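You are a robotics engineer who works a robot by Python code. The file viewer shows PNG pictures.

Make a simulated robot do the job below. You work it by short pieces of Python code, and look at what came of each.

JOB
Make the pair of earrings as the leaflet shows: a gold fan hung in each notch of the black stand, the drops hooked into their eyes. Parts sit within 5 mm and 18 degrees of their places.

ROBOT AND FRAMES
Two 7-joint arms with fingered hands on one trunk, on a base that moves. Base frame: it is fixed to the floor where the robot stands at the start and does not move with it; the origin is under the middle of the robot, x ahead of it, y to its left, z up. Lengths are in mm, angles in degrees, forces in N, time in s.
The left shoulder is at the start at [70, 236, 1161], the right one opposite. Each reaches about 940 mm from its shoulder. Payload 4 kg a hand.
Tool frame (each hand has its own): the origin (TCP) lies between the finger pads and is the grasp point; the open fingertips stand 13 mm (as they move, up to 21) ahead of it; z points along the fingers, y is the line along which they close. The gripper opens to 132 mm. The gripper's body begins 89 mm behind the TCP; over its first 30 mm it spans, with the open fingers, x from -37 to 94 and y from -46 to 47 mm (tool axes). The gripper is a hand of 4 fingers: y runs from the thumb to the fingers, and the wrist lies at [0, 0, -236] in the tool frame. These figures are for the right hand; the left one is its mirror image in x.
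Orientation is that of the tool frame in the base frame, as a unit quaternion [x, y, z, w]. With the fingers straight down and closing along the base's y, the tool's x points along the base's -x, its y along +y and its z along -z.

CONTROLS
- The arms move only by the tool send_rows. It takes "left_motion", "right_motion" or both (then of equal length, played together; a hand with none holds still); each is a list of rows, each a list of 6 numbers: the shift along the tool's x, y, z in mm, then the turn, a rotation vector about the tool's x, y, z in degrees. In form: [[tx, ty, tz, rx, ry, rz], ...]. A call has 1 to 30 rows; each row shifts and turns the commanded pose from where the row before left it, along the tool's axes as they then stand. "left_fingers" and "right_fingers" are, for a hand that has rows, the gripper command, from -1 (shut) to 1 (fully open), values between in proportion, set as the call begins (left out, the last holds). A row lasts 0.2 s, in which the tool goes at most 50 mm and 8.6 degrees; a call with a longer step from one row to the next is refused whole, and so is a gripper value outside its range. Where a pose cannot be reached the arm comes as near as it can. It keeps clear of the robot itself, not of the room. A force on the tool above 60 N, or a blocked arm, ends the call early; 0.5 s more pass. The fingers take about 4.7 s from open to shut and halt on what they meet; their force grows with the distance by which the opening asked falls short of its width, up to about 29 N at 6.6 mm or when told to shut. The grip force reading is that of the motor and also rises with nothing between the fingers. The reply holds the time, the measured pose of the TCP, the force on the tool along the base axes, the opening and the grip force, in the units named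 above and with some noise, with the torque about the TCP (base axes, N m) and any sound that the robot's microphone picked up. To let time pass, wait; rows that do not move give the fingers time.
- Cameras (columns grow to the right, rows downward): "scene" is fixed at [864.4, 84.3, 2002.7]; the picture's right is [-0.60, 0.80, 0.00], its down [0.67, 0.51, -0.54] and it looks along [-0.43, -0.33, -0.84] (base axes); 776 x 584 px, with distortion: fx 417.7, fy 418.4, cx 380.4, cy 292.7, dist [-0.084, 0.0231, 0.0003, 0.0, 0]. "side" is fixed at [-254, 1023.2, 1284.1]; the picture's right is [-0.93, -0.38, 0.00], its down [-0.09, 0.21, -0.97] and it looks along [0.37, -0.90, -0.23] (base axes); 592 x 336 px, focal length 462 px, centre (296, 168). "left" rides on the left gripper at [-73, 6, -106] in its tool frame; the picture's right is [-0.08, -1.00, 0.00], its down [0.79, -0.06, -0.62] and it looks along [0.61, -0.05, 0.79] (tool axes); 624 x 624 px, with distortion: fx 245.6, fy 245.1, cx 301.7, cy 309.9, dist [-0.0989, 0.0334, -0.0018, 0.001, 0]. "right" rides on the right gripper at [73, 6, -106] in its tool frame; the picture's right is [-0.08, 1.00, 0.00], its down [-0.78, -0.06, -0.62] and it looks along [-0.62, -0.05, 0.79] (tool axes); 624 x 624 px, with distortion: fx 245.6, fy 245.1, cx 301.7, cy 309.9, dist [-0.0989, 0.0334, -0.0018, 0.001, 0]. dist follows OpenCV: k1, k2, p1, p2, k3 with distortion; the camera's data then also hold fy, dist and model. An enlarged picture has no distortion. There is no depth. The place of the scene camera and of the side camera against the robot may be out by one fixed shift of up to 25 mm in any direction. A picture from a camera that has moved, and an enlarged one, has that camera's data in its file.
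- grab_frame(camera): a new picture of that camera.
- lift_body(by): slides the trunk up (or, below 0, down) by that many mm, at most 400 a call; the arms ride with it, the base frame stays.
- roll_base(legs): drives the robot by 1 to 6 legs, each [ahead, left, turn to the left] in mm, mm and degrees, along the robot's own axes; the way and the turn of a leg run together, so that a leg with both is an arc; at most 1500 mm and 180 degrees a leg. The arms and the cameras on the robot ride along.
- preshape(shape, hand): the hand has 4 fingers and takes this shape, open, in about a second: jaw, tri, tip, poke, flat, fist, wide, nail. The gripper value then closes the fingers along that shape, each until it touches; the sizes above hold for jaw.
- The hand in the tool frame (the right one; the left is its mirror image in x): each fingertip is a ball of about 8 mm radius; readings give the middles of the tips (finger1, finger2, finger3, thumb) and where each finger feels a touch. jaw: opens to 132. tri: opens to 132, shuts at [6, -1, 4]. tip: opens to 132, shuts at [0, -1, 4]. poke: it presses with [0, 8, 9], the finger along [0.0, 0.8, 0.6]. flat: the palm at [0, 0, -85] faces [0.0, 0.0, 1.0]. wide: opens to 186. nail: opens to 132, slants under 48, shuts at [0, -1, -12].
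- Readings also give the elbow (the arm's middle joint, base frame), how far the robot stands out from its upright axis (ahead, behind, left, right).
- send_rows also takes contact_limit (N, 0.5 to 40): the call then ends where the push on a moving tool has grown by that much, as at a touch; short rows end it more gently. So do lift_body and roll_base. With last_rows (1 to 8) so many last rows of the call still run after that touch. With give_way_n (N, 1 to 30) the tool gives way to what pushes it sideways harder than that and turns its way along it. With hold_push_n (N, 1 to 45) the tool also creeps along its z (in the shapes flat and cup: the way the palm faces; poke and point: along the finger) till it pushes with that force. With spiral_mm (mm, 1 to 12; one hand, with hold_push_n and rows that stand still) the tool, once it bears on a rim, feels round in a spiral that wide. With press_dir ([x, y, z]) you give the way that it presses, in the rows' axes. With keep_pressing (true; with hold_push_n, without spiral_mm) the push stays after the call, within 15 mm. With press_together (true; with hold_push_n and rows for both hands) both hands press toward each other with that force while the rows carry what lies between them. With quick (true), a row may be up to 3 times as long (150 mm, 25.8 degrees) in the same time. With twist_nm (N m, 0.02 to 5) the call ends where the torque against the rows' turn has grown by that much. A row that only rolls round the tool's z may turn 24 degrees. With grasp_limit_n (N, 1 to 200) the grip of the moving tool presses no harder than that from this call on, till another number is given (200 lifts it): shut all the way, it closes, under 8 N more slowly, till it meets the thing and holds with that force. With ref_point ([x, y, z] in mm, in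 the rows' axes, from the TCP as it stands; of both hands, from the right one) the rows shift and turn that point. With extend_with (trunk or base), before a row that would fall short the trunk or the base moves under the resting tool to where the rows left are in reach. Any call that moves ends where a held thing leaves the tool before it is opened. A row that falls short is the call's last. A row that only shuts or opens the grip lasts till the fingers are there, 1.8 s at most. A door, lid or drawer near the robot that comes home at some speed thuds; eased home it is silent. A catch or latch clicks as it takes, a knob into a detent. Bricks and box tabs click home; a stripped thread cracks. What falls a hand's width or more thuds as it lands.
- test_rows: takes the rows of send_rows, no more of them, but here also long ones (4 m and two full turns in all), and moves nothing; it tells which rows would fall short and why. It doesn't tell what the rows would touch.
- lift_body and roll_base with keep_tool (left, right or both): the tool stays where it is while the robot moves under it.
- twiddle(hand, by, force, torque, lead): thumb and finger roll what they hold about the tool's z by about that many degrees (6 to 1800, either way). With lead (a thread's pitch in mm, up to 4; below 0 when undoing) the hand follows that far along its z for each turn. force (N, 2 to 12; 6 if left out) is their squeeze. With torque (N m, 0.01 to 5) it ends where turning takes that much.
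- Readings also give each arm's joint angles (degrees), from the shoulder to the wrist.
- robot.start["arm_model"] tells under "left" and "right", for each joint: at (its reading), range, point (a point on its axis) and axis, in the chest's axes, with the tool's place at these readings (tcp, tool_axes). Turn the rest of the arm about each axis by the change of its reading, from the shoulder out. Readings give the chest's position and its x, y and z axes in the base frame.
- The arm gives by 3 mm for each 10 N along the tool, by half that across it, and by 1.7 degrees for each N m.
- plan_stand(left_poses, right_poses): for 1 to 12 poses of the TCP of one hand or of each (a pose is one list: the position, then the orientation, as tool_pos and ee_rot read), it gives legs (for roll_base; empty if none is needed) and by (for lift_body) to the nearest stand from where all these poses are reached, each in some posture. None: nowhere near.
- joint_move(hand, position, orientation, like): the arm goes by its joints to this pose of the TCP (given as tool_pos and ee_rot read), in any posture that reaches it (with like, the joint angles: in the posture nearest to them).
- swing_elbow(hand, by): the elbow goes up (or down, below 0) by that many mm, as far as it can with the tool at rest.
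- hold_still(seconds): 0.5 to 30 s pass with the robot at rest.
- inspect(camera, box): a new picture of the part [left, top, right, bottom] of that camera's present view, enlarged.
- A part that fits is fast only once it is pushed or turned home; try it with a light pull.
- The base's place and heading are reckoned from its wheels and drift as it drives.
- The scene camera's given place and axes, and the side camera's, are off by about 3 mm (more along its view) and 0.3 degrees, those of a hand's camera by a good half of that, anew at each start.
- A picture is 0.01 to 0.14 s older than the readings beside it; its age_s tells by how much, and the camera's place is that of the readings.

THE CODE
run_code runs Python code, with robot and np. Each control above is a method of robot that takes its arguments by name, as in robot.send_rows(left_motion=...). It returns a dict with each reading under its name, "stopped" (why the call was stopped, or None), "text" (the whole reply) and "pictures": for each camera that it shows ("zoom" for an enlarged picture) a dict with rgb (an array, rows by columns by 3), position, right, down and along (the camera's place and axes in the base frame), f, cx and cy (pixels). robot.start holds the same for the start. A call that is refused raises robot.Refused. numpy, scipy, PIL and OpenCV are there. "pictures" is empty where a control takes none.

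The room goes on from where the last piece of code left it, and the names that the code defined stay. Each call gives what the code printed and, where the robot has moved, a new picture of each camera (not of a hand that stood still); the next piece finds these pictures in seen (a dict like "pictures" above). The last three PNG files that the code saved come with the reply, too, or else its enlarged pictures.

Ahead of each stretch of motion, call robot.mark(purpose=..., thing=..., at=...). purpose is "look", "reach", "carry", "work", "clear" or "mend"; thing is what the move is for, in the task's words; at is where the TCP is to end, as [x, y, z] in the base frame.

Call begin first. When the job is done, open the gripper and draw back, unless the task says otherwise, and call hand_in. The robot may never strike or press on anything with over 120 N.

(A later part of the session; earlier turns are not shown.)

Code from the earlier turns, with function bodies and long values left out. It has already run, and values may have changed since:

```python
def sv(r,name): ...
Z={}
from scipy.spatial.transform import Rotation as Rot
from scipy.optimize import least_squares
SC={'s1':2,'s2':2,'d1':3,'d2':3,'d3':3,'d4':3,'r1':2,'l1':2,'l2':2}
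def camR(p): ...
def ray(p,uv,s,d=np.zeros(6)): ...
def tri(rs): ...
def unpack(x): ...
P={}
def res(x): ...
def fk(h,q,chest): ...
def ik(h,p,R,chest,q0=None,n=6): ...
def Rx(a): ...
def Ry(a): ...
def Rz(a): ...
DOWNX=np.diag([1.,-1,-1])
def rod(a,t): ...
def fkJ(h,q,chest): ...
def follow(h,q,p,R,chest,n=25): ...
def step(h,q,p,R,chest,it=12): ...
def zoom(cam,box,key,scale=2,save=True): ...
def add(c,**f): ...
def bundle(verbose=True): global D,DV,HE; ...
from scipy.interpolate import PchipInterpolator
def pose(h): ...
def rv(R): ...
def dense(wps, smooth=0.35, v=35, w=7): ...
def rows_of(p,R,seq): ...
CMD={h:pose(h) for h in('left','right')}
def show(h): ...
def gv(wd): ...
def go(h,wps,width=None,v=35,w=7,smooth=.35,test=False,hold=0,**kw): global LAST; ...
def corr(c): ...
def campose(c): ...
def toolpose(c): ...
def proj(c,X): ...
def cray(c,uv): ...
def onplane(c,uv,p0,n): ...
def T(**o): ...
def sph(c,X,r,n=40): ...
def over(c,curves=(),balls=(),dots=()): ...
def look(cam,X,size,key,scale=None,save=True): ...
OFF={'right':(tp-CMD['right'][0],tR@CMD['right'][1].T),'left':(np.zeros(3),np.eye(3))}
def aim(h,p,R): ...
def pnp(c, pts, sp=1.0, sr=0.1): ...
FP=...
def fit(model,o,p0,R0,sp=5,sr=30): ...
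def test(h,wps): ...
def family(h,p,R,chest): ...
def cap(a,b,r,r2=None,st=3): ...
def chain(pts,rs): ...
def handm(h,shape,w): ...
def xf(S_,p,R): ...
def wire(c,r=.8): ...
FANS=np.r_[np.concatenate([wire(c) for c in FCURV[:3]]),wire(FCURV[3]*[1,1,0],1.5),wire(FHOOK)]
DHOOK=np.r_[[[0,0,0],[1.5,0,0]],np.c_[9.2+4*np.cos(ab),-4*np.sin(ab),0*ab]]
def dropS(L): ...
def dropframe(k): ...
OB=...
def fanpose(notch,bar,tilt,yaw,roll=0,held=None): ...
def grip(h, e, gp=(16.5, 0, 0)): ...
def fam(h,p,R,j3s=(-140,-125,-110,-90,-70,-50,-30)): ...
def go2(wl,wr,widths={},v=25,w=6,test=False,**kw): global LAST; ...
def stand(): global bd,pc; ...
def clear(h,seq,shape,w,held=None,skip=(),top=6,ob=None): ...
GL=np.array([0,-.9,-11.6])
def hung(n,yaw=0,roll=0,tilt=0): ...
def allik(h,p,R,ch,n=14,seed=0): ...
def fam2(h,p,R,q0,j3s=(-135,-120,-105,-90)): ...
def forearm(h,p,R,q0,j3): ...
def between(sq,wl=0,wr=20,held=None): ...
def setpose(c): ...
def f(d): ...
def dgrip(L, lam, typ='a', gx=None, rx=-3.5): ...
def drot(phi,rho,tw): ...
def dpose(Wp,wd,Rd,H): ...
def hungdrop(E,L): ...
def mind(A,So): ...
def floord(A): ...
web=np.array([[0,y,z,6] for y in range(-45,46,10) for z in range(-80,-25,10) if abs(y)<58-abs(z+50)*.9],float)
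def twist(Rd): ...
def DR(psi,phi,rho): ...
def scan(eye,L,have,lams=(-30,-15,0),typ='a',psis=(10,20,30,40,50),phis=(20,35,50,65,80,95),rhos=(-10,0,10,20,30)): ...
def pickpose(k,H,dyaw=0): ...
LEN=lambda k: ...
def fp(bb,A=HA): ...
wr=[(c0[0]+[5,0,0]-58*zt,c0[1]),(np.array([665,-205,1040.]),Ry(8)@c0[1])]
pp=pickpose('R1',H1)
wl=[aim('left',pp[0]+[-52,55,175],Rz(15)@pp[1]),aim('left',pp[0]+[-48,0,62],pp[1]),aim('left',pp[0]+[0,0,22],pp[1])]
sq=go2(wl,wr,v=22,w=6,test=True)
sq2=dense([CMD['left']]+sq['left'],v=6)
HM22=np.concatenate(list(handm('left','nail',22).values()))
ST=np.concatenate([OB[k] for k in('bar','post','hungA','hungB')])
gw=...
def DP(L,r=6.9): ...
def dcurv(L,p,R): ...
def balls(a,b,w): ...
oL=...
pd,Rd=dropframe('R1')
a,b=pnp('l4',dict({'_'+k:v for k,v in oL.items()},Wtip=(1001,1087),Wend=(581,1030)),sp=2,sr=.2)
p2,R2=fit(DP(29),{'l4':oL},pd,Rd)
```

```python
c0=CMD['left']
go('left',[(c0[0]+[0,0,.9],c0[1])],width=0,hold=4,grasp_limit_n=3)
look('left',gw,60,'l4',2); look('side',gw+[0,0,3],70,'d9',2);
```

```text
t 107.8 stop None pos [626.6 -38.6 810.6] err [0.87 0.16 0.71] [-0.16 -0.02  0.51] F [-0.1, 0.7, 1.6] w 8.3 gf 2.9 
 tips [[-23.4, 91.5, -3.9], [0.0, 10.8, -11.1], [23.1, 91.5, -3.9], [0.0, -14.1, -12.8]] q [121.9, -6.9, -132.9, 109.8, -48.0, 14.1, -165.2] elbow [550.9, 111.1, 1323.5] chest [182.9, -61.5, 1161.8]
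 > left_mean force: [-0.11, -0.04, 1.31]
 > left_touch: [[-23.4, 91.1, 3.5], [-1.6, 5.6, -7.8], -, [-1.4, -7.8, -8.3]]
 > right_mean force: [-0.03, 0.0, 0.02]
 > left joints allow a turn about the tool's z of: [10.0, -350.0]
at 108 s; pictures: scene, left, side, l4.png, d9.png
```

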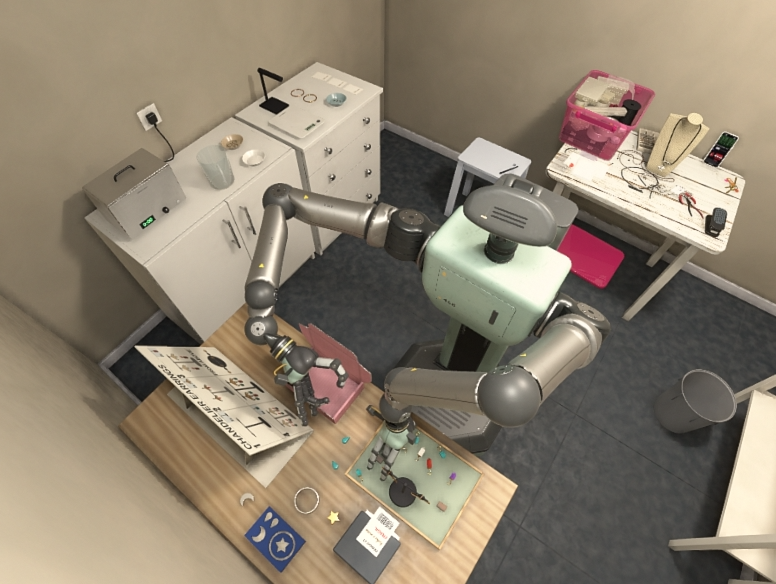

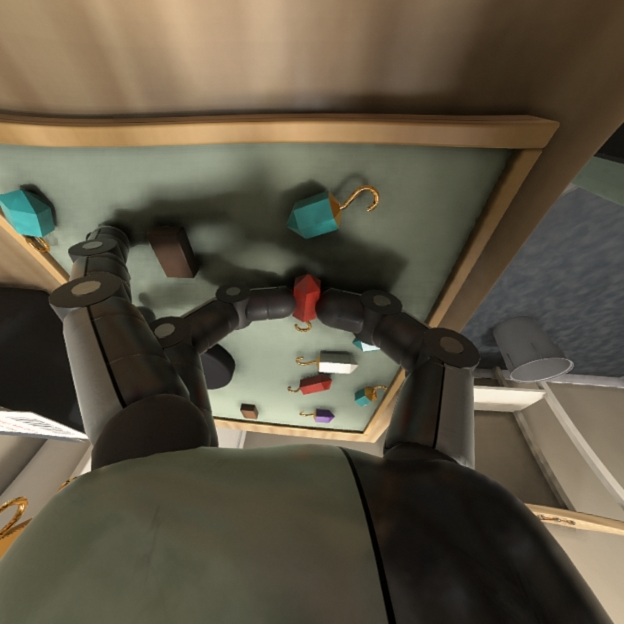

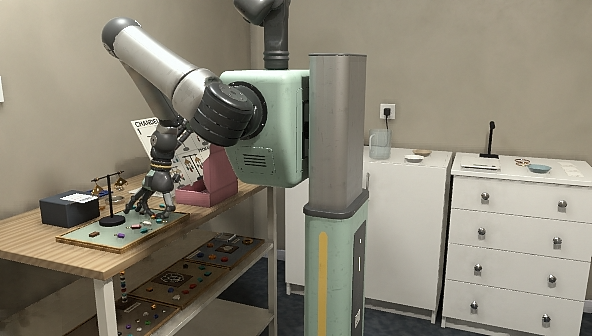

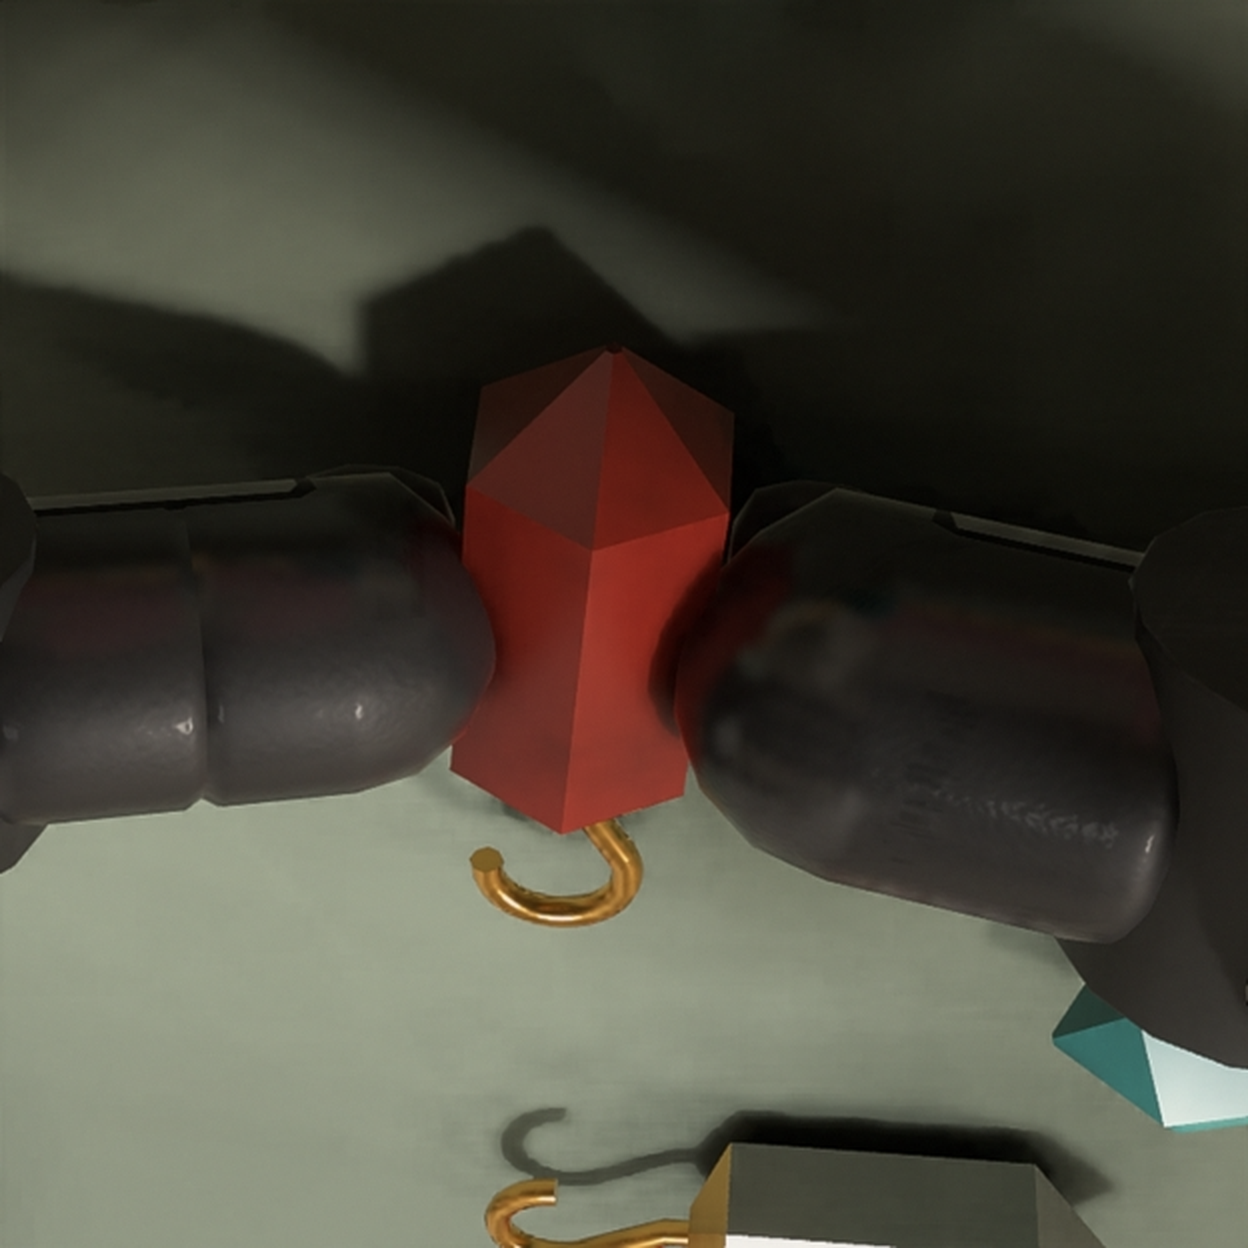

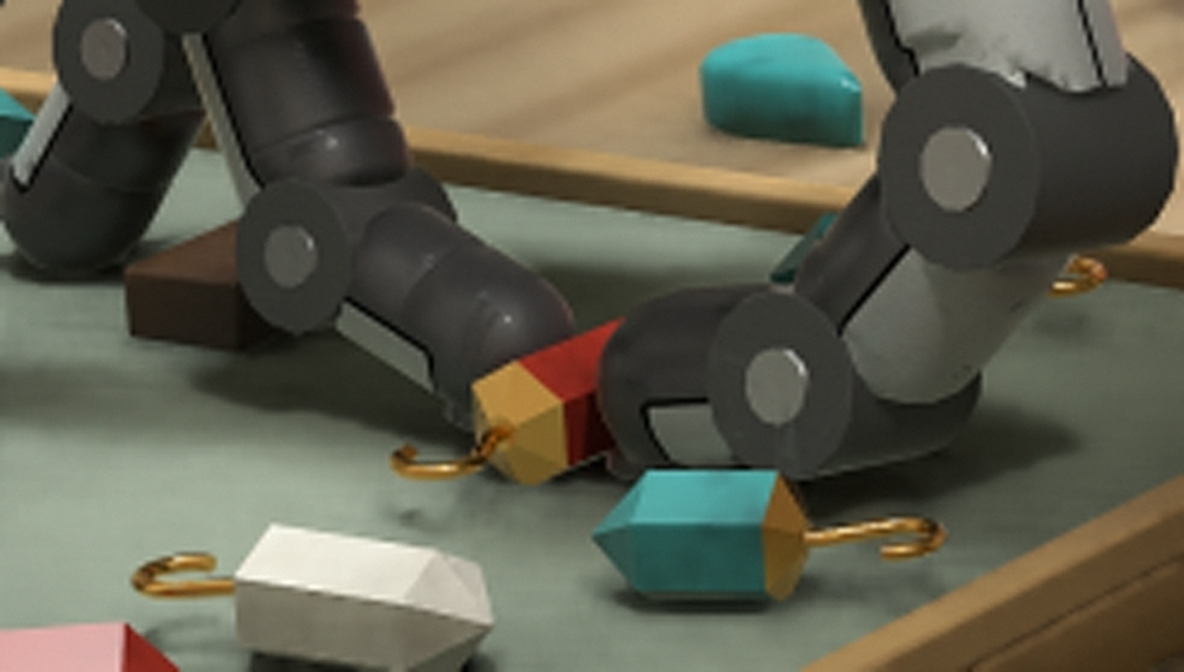

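```python
c0=CMD['left']
robot.mark(purpose='carry',thing='first red drop',at=[700.,-30.,897.])
go('left',[(c0[0]+[0,0,9],c0[1])],v=6)
look('left',gw+[0,0,9],60,'l4',2); look('side',gw+[0,0,6],70,'d9',2);
```

```text
t 108.8 stop None pos [626.4 -39.7 820.9] err [ 0.67 -0.94  2.01] [0.02 0.14 0.37] F [-0.8, 0.3, 0.3] w 7.7 gf 3.6 
 tips [[-23.4, 90.7, -3.9], [0.2, 9.8, -11.0], [23.1, 91.5, -3.9], [0.0, -14.1, -12.8]] q [123.0, -6.5, -132.3, 110.0, -48.3, 15.2, -165.5] elbow [549.6, 114.2, 1327.8] chest [183.1, -61.7, 1161.7]
 > left_touch: [-, [0.7, 4.5, -6.2], -, [2.2, -7.3, -6.6]]
 > left joints allow a turn about the tool's z of: [10.0, -350.0]
at 109 s; pictures: scene, left, side, l4.png, d9.png
```

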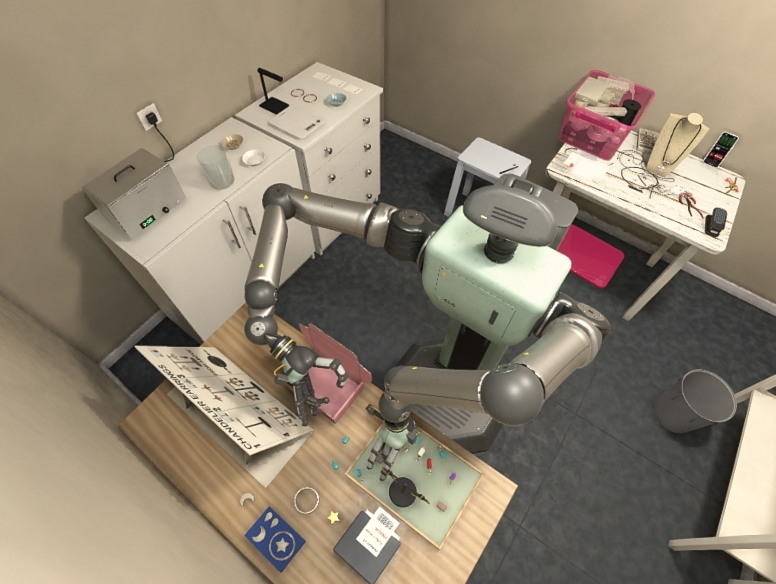

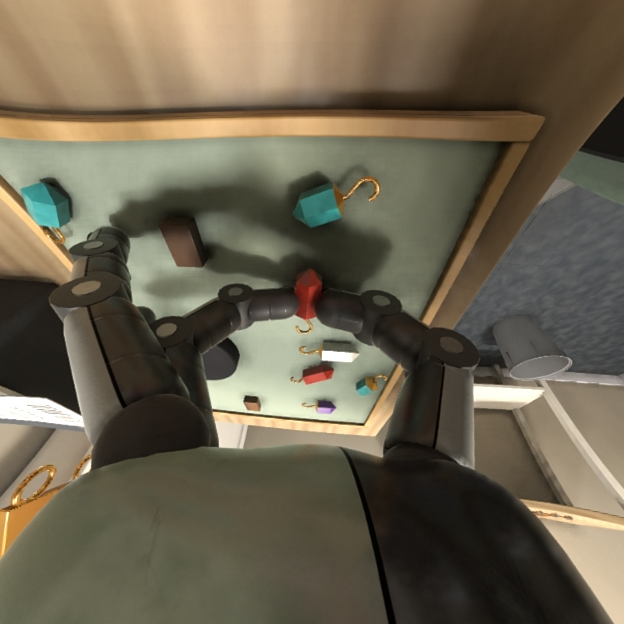

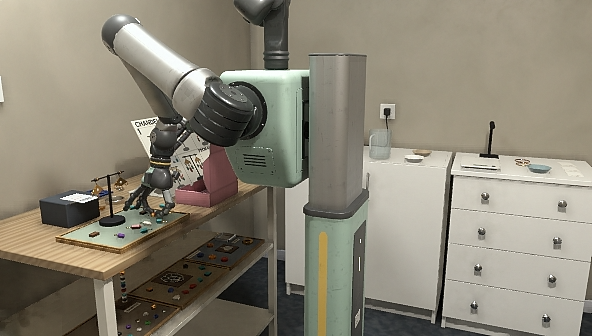

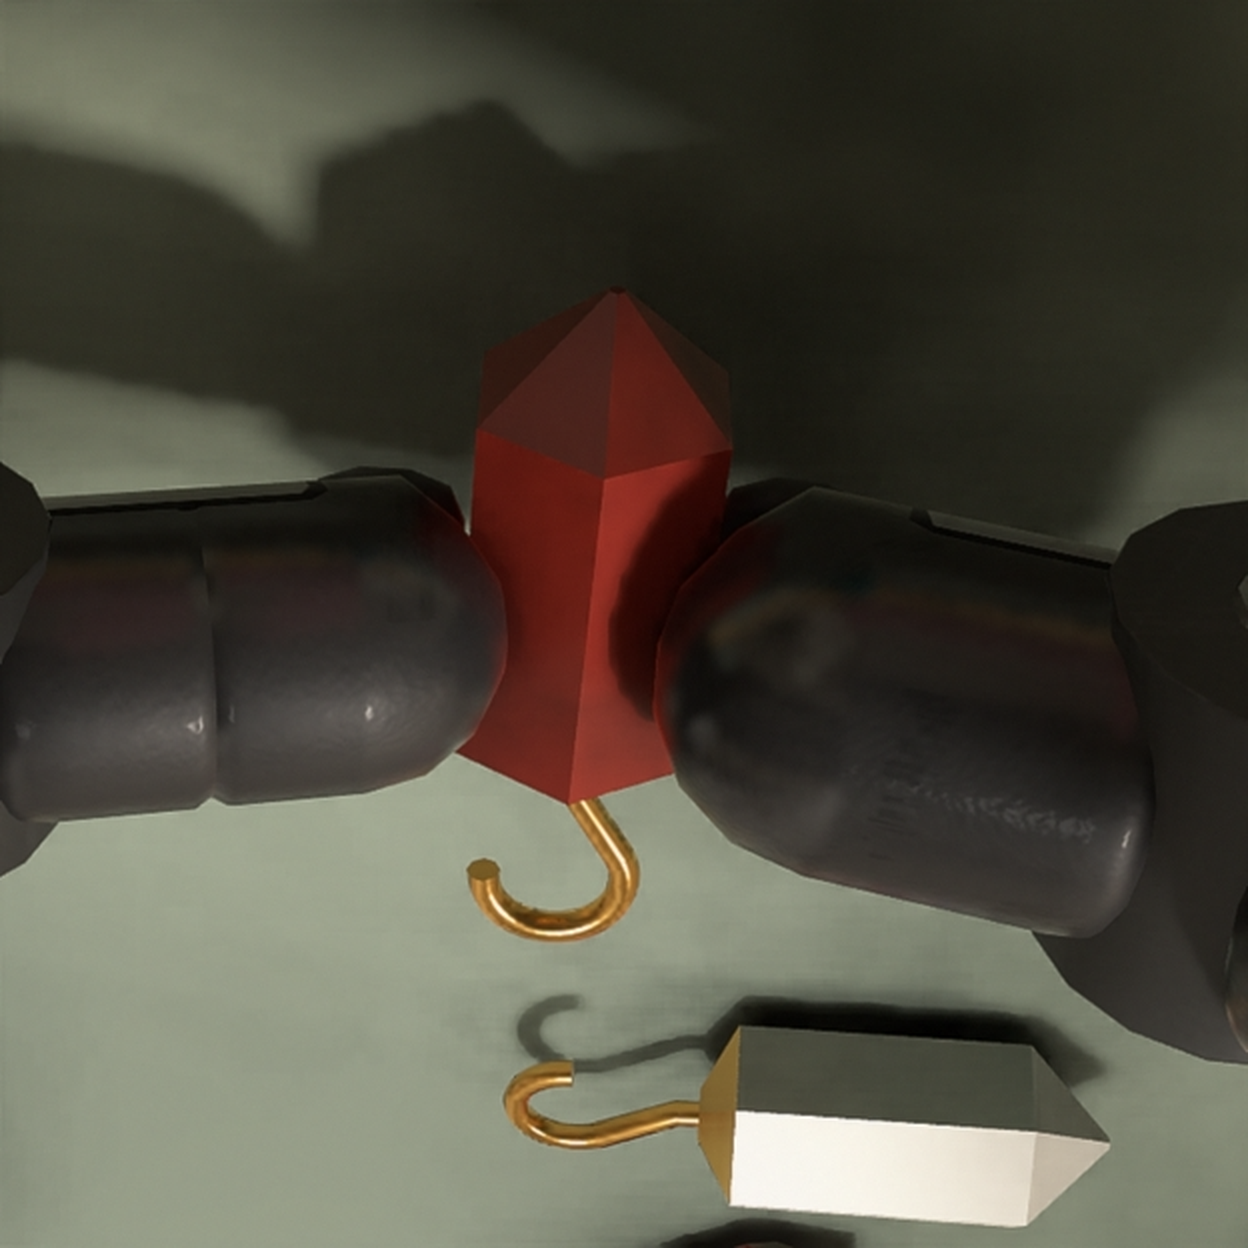

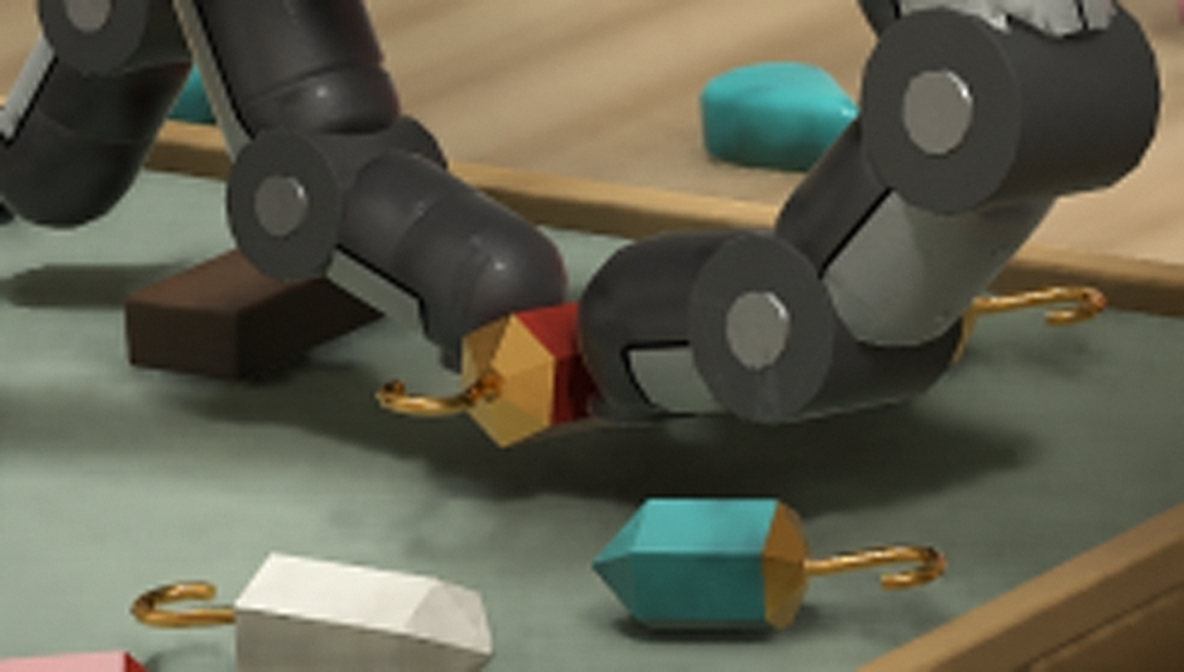

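```python
setpose('l4')
oL=dict(tip=(618,290),end=(484,871),bt=(605,479),brt=(476,430),blt=(732,449),at=(570,804),brb=(484,352),blb=(728,371))
p2,R2=fit(DP(29),{'l4':oL},pd+[0,0,8],Rd); a,b=toolpose('l4'); H=(b.T@(p2-a),b.T@R2); print(H,rv(H[1]@DOWNX),H[1].T@(GL-H[0]))
pA,RA=hung('nA',-10)
look('side',P['nA']+[0,0,-25],70,'d9',2); look('scene',P['nA']+[0,45,-20],130,'s6',2); look('left',P['nA']+[0,0,-40],60,'l6',1.5);
```

```text
fit res mm [-0.   0.   0.   0.1 -0.   0.1  0.1 -0.   0.  -0.  -0.  -0.1 -0.  -0.  -0.  -0. ]
(array([11.8 , -2.08, -5.49]), array([[ 1.  , -0.  ,  0.03],
       [-0.01, -1.  ,  0.03],
       [ 0.03, -0.03, -1.  ]])) [ 1.81 -1.68 -0.26] [-11.97  -0.94   5.8 ]
at 109 s; pictures: d9.png, s6.png, l6.png
```

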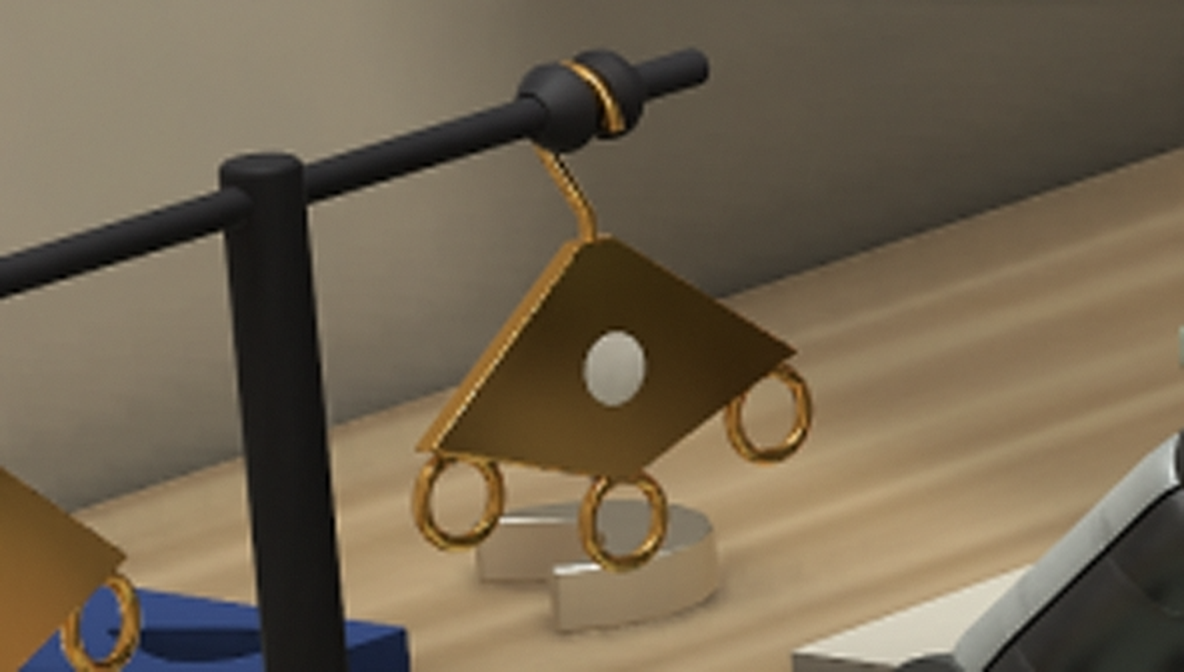

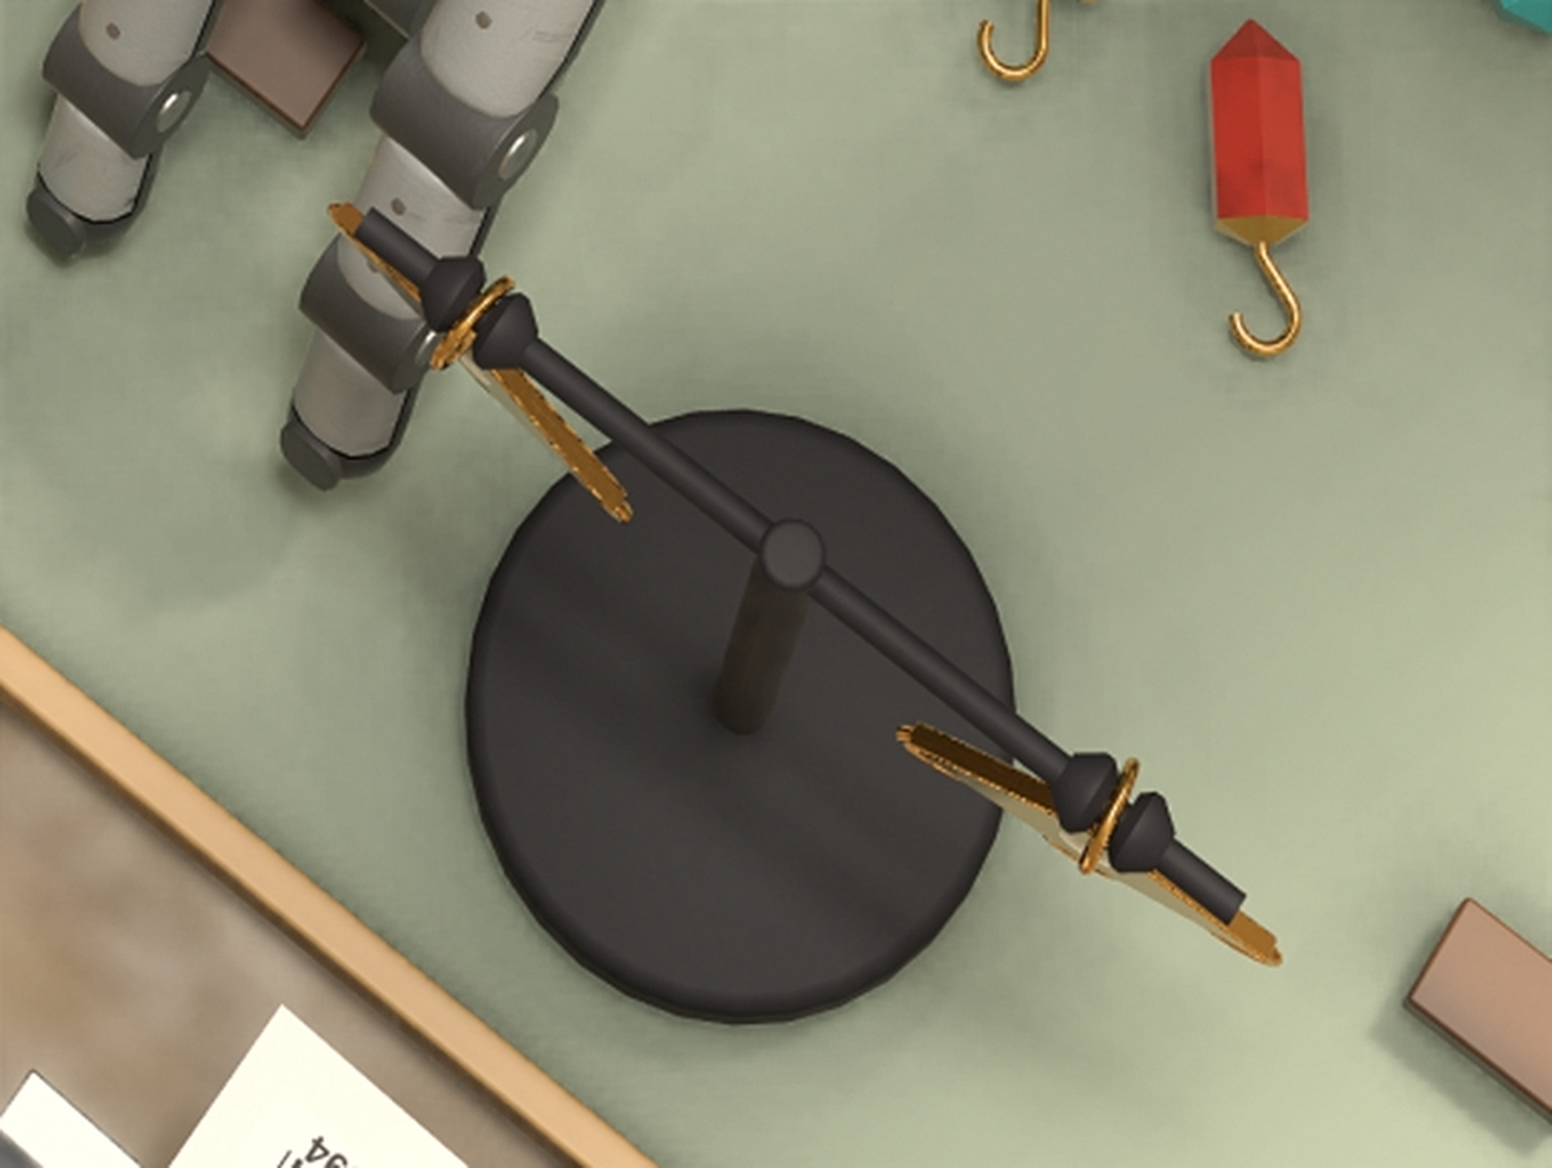

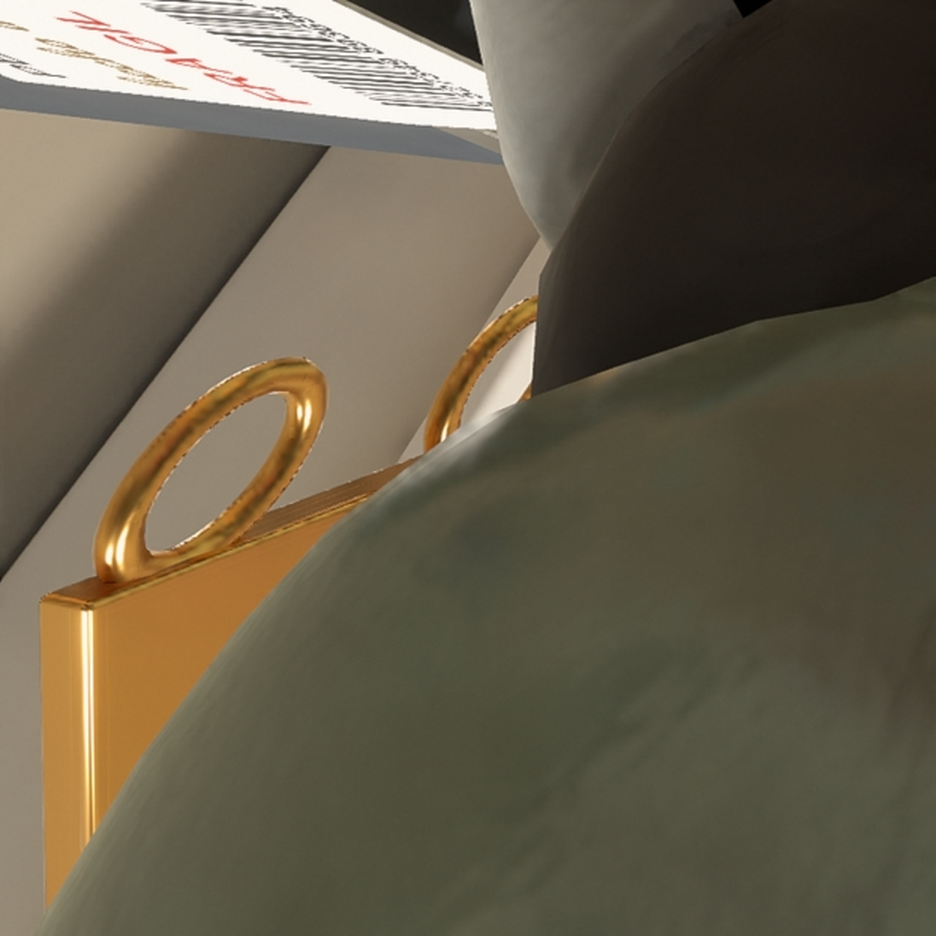

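```python
def fitfan(n,o,yaw=0,roll=0):
    def f(x):
        p,R=hung(n,*x[:3]); p=p+x[3:]; out=[]
        for c,d in o.items():
            X=np.array([FP[k] for k in d],float)@R.T+p
            out+=list(((proj(c,X)-np.array(list(d.values())))/(Z[c]['f']*SC[c]/np.linalg.norm(X-Z[c]['position'],axis=1))[:,None]).ravel()/.2)
        return np.r_[out,x[3:]/[.3,.7,.3],x[:3]/[30,30,3]]
    s=least_squares(f,[yaw,roll,0,0,0,0.]); print(n,'yaw roll tilt',s.x.round(1),'res',np.abs(s.fun[:-6]).max().round(1)*.2); p,R=hung(n,*s.x[:3]); return p+s.x[3:],R
FP['e0']=[7,-25.7,0]; FP['e2']=[7,25.7,0]
FAN={'A':fitfan('nA',{'d9':dict(r0=(768,412),r1=(623,522),r2=(459,500),dot=(615,368)),'s6':dict(e0=(331,205),e2=(628,521))},-10),'B':fitfan('nB',{'s6':dict(e0=(896,731),e2=(1281,962))},6)}
for n in FAN: OB['hung'+n]=xf(FANS,*FAN[n])
EK={'m':'r1','-':'r0','+':'r2'}
def wirept(eye,Rd):
    p,R=FAN[eye[0]]; E=p+R@FP[EK[eye[1]]]; d=np.cross(R[:,2],Rd[:,2]); d/=np.linalg.norm(d); d*=-np.sign(d[2]); return E+4.8*d
PATH=[(6,-8.5),(-4,-8),(-4.6,-3.6),(-1.9,-1),(.6,-.4)]
def thread(eye,Rd,H,path=PATH): return [dpose(wirept(eye,Rd),w,Rd,H) for w in path]
HG=handm('left','nail',8); HG['web']=web
def report(eye,L,H,ang,path=PATH,keys=None):
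    Rd=DR(*ang); sq=thread(eye,Rd,H,path); sq=[sq[0]]+dense(sq,v=1.2); D_=xf(dropS(L),*H)
    own=min(mind(xf(D_,*s),OB['hung'+eye[0]]) for s in sq); o={}
    for m,A in HG.items():
        for s in sq[::3]:
            B=xf(A,*s)
            for k in keys or [k for k in OB if k in('bar','post','base','W','P','R2','T3') or k.startswith('hung')]: o[m+'-'+k]=min(o.get(m+'-'+k,99),mind(B,OB[k]))
            o[m+'-floor']=min(o.get(m+'-floor',99),floord(B))
    print(ang,'twist',np.round(twist(Rd)),'own %.1f'%own,[(k,round(float(v),1)) for k,v in sorted(o.items(),key=lambda kv:kv[1])[:4]])
for psi in(22,28,34,40):
    for phi,rho in((60,25),(70,10),(70,20),(78,8),(78,16),(86,8)): report('Am',29,H,(psi,phi,rho))
```

```text
nA yaw roll tilt [-7.8  0.4  1.1  0.1  0.4  1.1] res 0.27999999999999997
nB yaw roll tilt [ 7.9  0.2  0.7 -0.   0.1 -0. ] res 0.13999999999999999
(22, 60, 25) twist [37. 63.] own 1.3 [('block-bar', -8.0), ('thumb-post', -7.2), ('block-hungB', -2.0), ('web-post', 1.0)]
(22, 70, 10) twist [29. 70.] own 1.2 [('block-hungB', -6.5), ('thumb-post', -0.6), ('thumb-base', 3.1), ('web-post', 6.2)]
(22, 70, 20) twist [36. 71.] own 1.3 [('block-bar', -2.1), ('thumb-post', 0.8), ('block-hungB', 1.2), ('web-post', 8.1)]
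(22, 78, 8) twist [28. 78.] own 1.2 [('block-hungB', -6.7), ('thumb-base', 2.3), ('thumb-post', 6.8), ('fing-hungA', 9.3)]
(22, 78, 16) twist [35. 78.] own 1.3 [('block-hungB', -4.5), ('block-bar', 7.3), ('thumb-post', 7.4), ('fing-hungA', 8.7)]
(22, 86, 8) twist [29. 86.] own 1.2 [('block-hungB', -4.9), ('splay-post', 3.9), ('splay-bar', 5.9), ('thumb-base', 6.0)]
(28, 60, 25) twist [43. 63.] own 1.1 [('thumb-post', -2.9), ('block-bar', 0.8), ('block-hungB', 2.4), ('web-post', 5.1)]
(28, 70, 10) twist [35. 70.] own 1.1 [('thumb-base', 2.8), ('thumb-post', 3.9), ('block-hungB', 4.8), ('fing-hungA', 9.3)]
(28, 70, 20) twist [42. 71.] own 1.1 [('thumb-post', 5.1), ('block-bar', 5.6), ('block-hungB', 6.5), ('fing-hungA', 8.9)]
(28, 78, 8) twist [34. 78.] own 1.0 [('thumb-base', 3.3), ('block-hungB', 4.8), ('fing-hungA', 8.8), ('thumb-post', 11.2)]
(28, 78, 16) twist [41. 78.] own 1.1 [('block-hungB', 5.1), ('fing-hungA', 8.2), ('thumb-post', 11.7), ('thumb-base', 11.8)]
(28, 86, 8) twist [35. 86.] own 1.0 [('block-hungB', 5.8), ('thumb-base', 7.1), ('fing-hungA', 7.4), ('splay-post', 8.1)]
(34, 60, 25) twist [49. 63.] own 1.0 [('thumb-post', 1.3), ('fing-hungA', 8.8), ('web-post', 9.3), ('block-hungB', 9.7)]
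(34, 70, 10) twist [41. 70.] own 0.8 [('thumb-base', 3.0), ('thumb-post', 8.2), ('fing-hungA', 8.7), ('thumb-hungA', 13.2)]
(34, 70, 20) twist [48. 71.] own 0.9 [('fing-hungA', 8.2), ('thumb-post', 9.3), ('thumb-hungA', 13.1), ('block-hungB', 13.5)]
(34, 78, 8) twist [40. 78.] own 0.8 [('thumb-base', 4.6), ('fing-hungA', 8.2), ('thumb-hungA', 13.1), ('thumb-post', 15.4)]
(34, 78, 16) twist [47. 78.] own 0.9 [('fing-hungA', 7.4), ('thumb-hungA', 13.0), ('thumb-base', 13.2), ('block-hungB', 15.6)]
(34, 86, 8) twist [41. 86.] own 0.8 [('fing-hungA', 6.7), ('thumb-base', 8.5), ('splay-post', 12.2), ('splay-bar', 12.5)]
(40, 60, 25) twist [55. 63.] own 0.8 [('thumb-post', 5.4), ('fing-hungA', 8.1), ('thumb-hungA', 13.1), ('web-post', 13.3)]
(40, 70, 10) twist [47. 70.] own 0.6 [('thumb-base', 4.4), ('fing-hungA', 8.1), ('thumb-post', 12.3), ('thumb-hungA', 13.1)]
(40, 70, 20) twist [54. 71.] own 0.7 [('fing-hungA', 7.4), ('thumb-hungA', 12.9), ('thumb-post', 13.2), ('thumb-base', 16.3)]
(40, 78, 8) twist [46. 78.] own 0.6 [('thumb-base', 5.9), ('fing-hungA', 7.5), ('thumb-hungA', 13.0), ('thumb-floor', 16.7)]
(40, 78, 16) twist [53. 78.] own 0.6 [('fing-hungA', 6.5), ('thumb-hungA', 12.8), ('thumb-base', 14.8), ('splay-bar', 16.5)]
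(40, 86, 8) twist [47. 86.] own 0.6 [('fing-hungA', 5.9), ('thumb-base', 10.6), ('thumb-hungA', 12.8), ('splay-bar', 15.1)]
at 109 s; pictures: none, as the robot has not moved
```

```python
def sweep(A,B,mids,sign,n=28,sw=(0,1),rl=(0,1)):
    # poses from A to B: the tool axis swings the short way while the tool rolls in the given sense; mids = [(s,position)]
    z0,z1=A[1][:,2],B[1][:,2]; ax=np.cross(z0,z1); an=np.arctan2(np.linalg.norm(ax),z0@z1); ax/=np.linalg.norm(ax)
    Rr=(Rot.from_rotvec(ax*an).as_matrix()@A[1]).T@B[1]; roll=np.degrees(np.arctan2(Rr[1,0],Rr[0,0]))
    if sign and roll*sign<0: roll+=360*sign
    ip=PchipInterpolator([0]+[m[0] for m in mids]+[1],np.array([A[0]]+[m[1] for m in mids]+[B[0]],float)); c=lambda s,r:np.clip((s-r[0])/(r[1]-r[0]),0,1)
    print('swing',round(np.degrees(an)),'roll',round(roll))
    return [(ip(s),Rot.from_rotvec(ax*an*c(s,sw)).as_matrix()@A[1]@Rz(roll*c(s,rl))) for s in np.linspace(0,1,n+1)[1:]]
def act(h,s): return s[0]+OFF[h][0],OFF[h][1]@s[1]
OB['RH']=np.concatenate([xf(v,*act('right',CMD['right'])) for v in handm('right','nail',44).values()])
ANG=(30,75,13); RdA=DR(*ANG); report('Am',29,H,ANG)
OFF['left']=(np.array([-1,0,2.5]),np.eye(3))
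pre=dpose(wirept('Am',RdA),(22,-9),RdA,H); ap=dpose(wirept('Am',RdA),(10,-8),RdA,H); print(pre[0],ap[0])
A0=act('left',CMD['left']); OBx={k:v for k,v in OB.items() if k!='R1'}
for sg in(1,-1):
    wl=sweep(A0,pre,[(.16,[585,-35,890]),(.45,[590,-25,965]),(.75,[630,-30,930])],sg,rl=(.06,1),sw=(.1,.95))+[ap]
    sq=go('left',[aim('left',*w) for w in wl],v=22,w=8,test=True); clear('left',[act('left',s) for s in sq],'nail',8,held=xf(dropS(29),*H),ob=OBx,top=8)
```

```text
(30, 75, 13) twist [40. 75.] own 1.0 [('thumb-base', 7.5), ('block-hungB', 8.4), ('fing-hungA', 8.5), ('thumb-post', 10.3)]
[680.91 -27.81 885.19] [691.18 -22.94 889.15]
swing 84 roll 61
18 left hand would fall short: row 7, 8, 9, 10, 11, 12, 13, 14, 15, 16, 17, 18 (row 7: joint 3, 7 at its end (1 is at the shoulder); short by 5.0 mm and 2.0 degrees; another posture of the arm reaches the last pose; with extend_with the robot looks for a place from which the rows are in reach)
left fingertips at the last pose, as now bent (base frame): [[660.0, -56.0, 968.0], [686.0, -16.0, 899.0], [699.0, -35.0, 981.0], [689.0, -7.0, 876.0]]
18 [('held-hungA', 6.9, 17), ('thumb-base', 8.2, 17), ('splay-hungA', 13.4, 3), ('held-floor', 13.6, 0), ('splay-floor', 16.7, 0), ('splay-blkA', 17.3, 0), ('thumb-floor', 17.7, 0), ('thumb-T2', 18.6, 0)]
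swing 84 roll -299
42 left hand would fall short: row 10, 11, 12, 13 (row 10: joint 4, 5 at its end (1 is at the shoulder); short by 1.0 mm and 4.0 degrees; another posture of the arm reaches the last pose; with extend_with the robot looks for a place from which the rows are in reach)
left fingertips at the last pose, as now bent (base frame): [[660.0, -56.0, 969.0], [687.0, -16.0, 899.0], [699.0, -35.0, 982.0], [689.0, -7.0, 876.0]]
42 [('held-hungA', 6.9, 41), ('thumb-base', 8.2, 41), ('splay-hungA', 13.3, 4), ('held-floor', 13.8, 0), ('splay-floor', 16.8, 0), ('splay-blkA', 17.3, 0), ('thumb-floor', 17.8, 0), ('thumb-T2', 18.7, 0)]
at 109 s; pictures: scene, side
```

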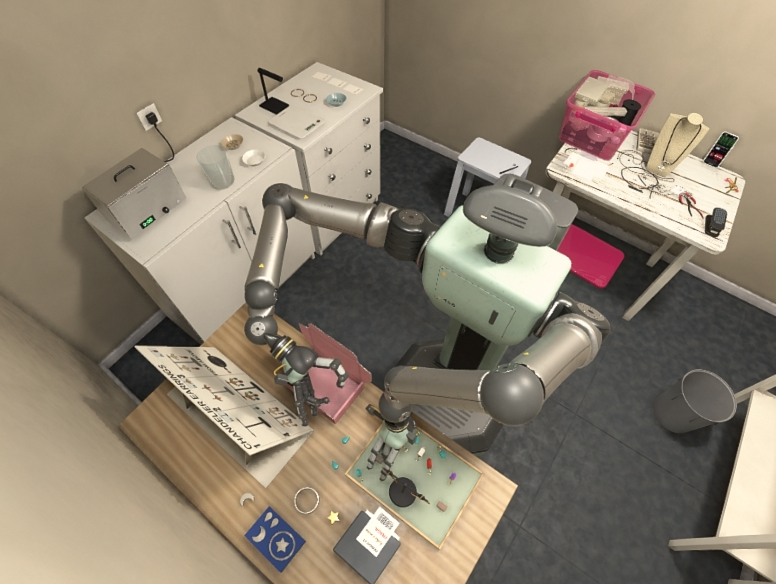

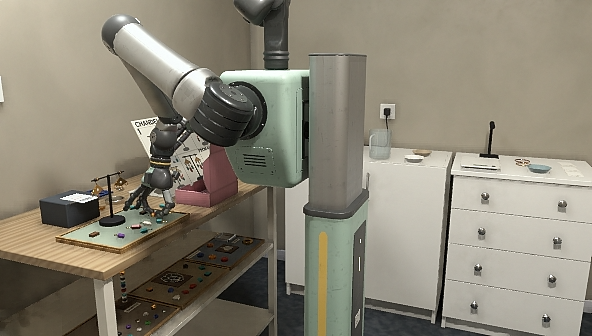

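```python
for mids,sw,rl in(([(.14,[588,-35,885]),(.4,[600,-30,930]),(.75,[645,-45,915])],(.35,1),(.06,.95)),
                  ([(.14,[588,-35,880]),(.4,[610,-40,900]),(.75,[655,-45,905])],(.45,1),(.06,.95)),
                  ([(.14,[585,-50,875]),(.4,[620,-50,900]),(.75,[660,-50,915])],(.3,1),(.08,.95))):
    wl=sweep(A0,pre,mids,-1,rl=rl,sw=sw)+[ap]
    sq=go('left',[aim('left',*w) for w in wl],v=22,w=8.4,test=True); clear('left',[act('left',s) for s in sq],'nail',8,held=xf(dropS(29),*H),ob=OBx,top=8)
```

```text
swing 84 roll -299
42 every row is in reach
left fingertips at the last pose, as now bent (base frame): [[660.0, -56.0, 969.0], [686.0, -16.0, 899.0], [698.0, -36.0, 982.0], [689.0, -7.0, 876.0]]
42 [('held-hungA', 6.9, 41), ('thumb-base', 8.2, 41), ('splay-hungA', 10.8, 4), ('held-floor', 13.7, 0), ('splay-floor', 16.8, 0), ('splay-blkA', 17.5, 0), ('thumb-floor', 17.8, 0), ('thumb-T2', 18.6, 0)]
swing 84 roll -299
42 every row is in reach
left fingertips at the last pose, as now bent (base frame): [[660.0, -56.0, 969.0], [686.0, -16.0, 899.0], [698.0, -35.0, 982.0], [689.0, -7.0, 876.0]]
42 [('held-hungA', 6.9, 41), ('thumb-base', 8.2, 41), ('splay-hungA', 12.3, 4), ('held-floor', 13.7, 0), ('splay-floor', 16.8, 0), ('splay-blkA', 17.4, 0), ('thumb-floor', 17.8, 0), ('thumb-T2', 18.4, 0)]
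swing 84 roll -299
42 every row is in reach
left fingertips at the last pose, as now bent (base frame): [[660.0, -56.0, 968.0], [686.0, -16.0, 899.0], [698.0, -35.0, 982.0], [689.0, -7.0, 876.0]]
42 [('held-hungA', 6.9, 41), ('thumb-base', 8.2, 41), ('held-floor', 12.9, 0), ('splay-hungA', 15.8, 5), ('splay-floor', 15.9, 0), ('splay-blkA', 16.3, 0), ('thumb-floor', 17.0, 0), ('thumb-hungA', 17.9, 28)]
at 109 s; pictures: scene, side
```

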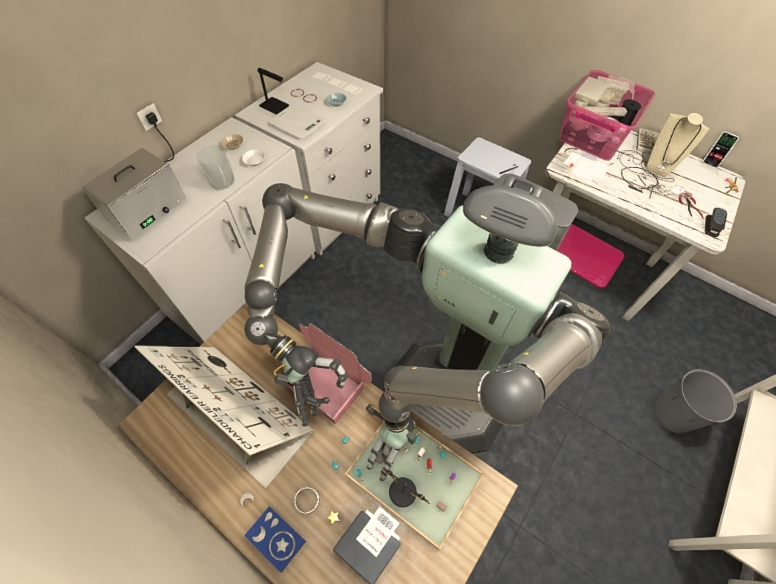

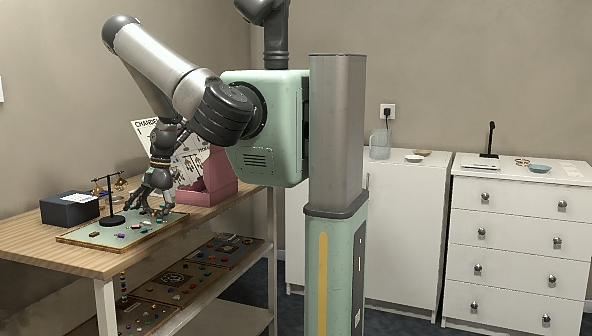

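```python
go('left',[aim('left',*w) for w in wl],v=22,w=8.4)
Wp=wirept('Am',RdA)
look('left',Wp+[-8,0,8],80,'l4',2); look('right',Wp+[-10,0,5],70,'r12',2); look('scene',Wp+[-10,0,0],70,'s6',1.5);
```

```text
t 118.7 stop None pos [692.3 -21.9 886.9] err [0.12 1.04 0.25] [-0.1  -0.13  0.37] F [-0.3, 0.0, -0.2] w 5.9 gf 2.7 
 tips [[-22.9, 90.7, -2.7], [-0.2, 9.6, -10.3], [22.8, 91.0, -3.5], [0.1, -13.9, -12.0]] q [69.0, 61.2, -110.9, 122.6, 19.1, -2.5, 45.4] elbow [426.5, 466.0, 1084.7] chest [183.3, -59.8, 1162.3]
 > left_touch: [-, [0.2, 4.2, -5.1], -, [1.5, -7.2, -5.6]]
 > left joints allow a turn about the tool's z of: [220.0, -130.0]
at 119 s; pictures: scene, left, side, l4.png, r12.png, s6.png
```

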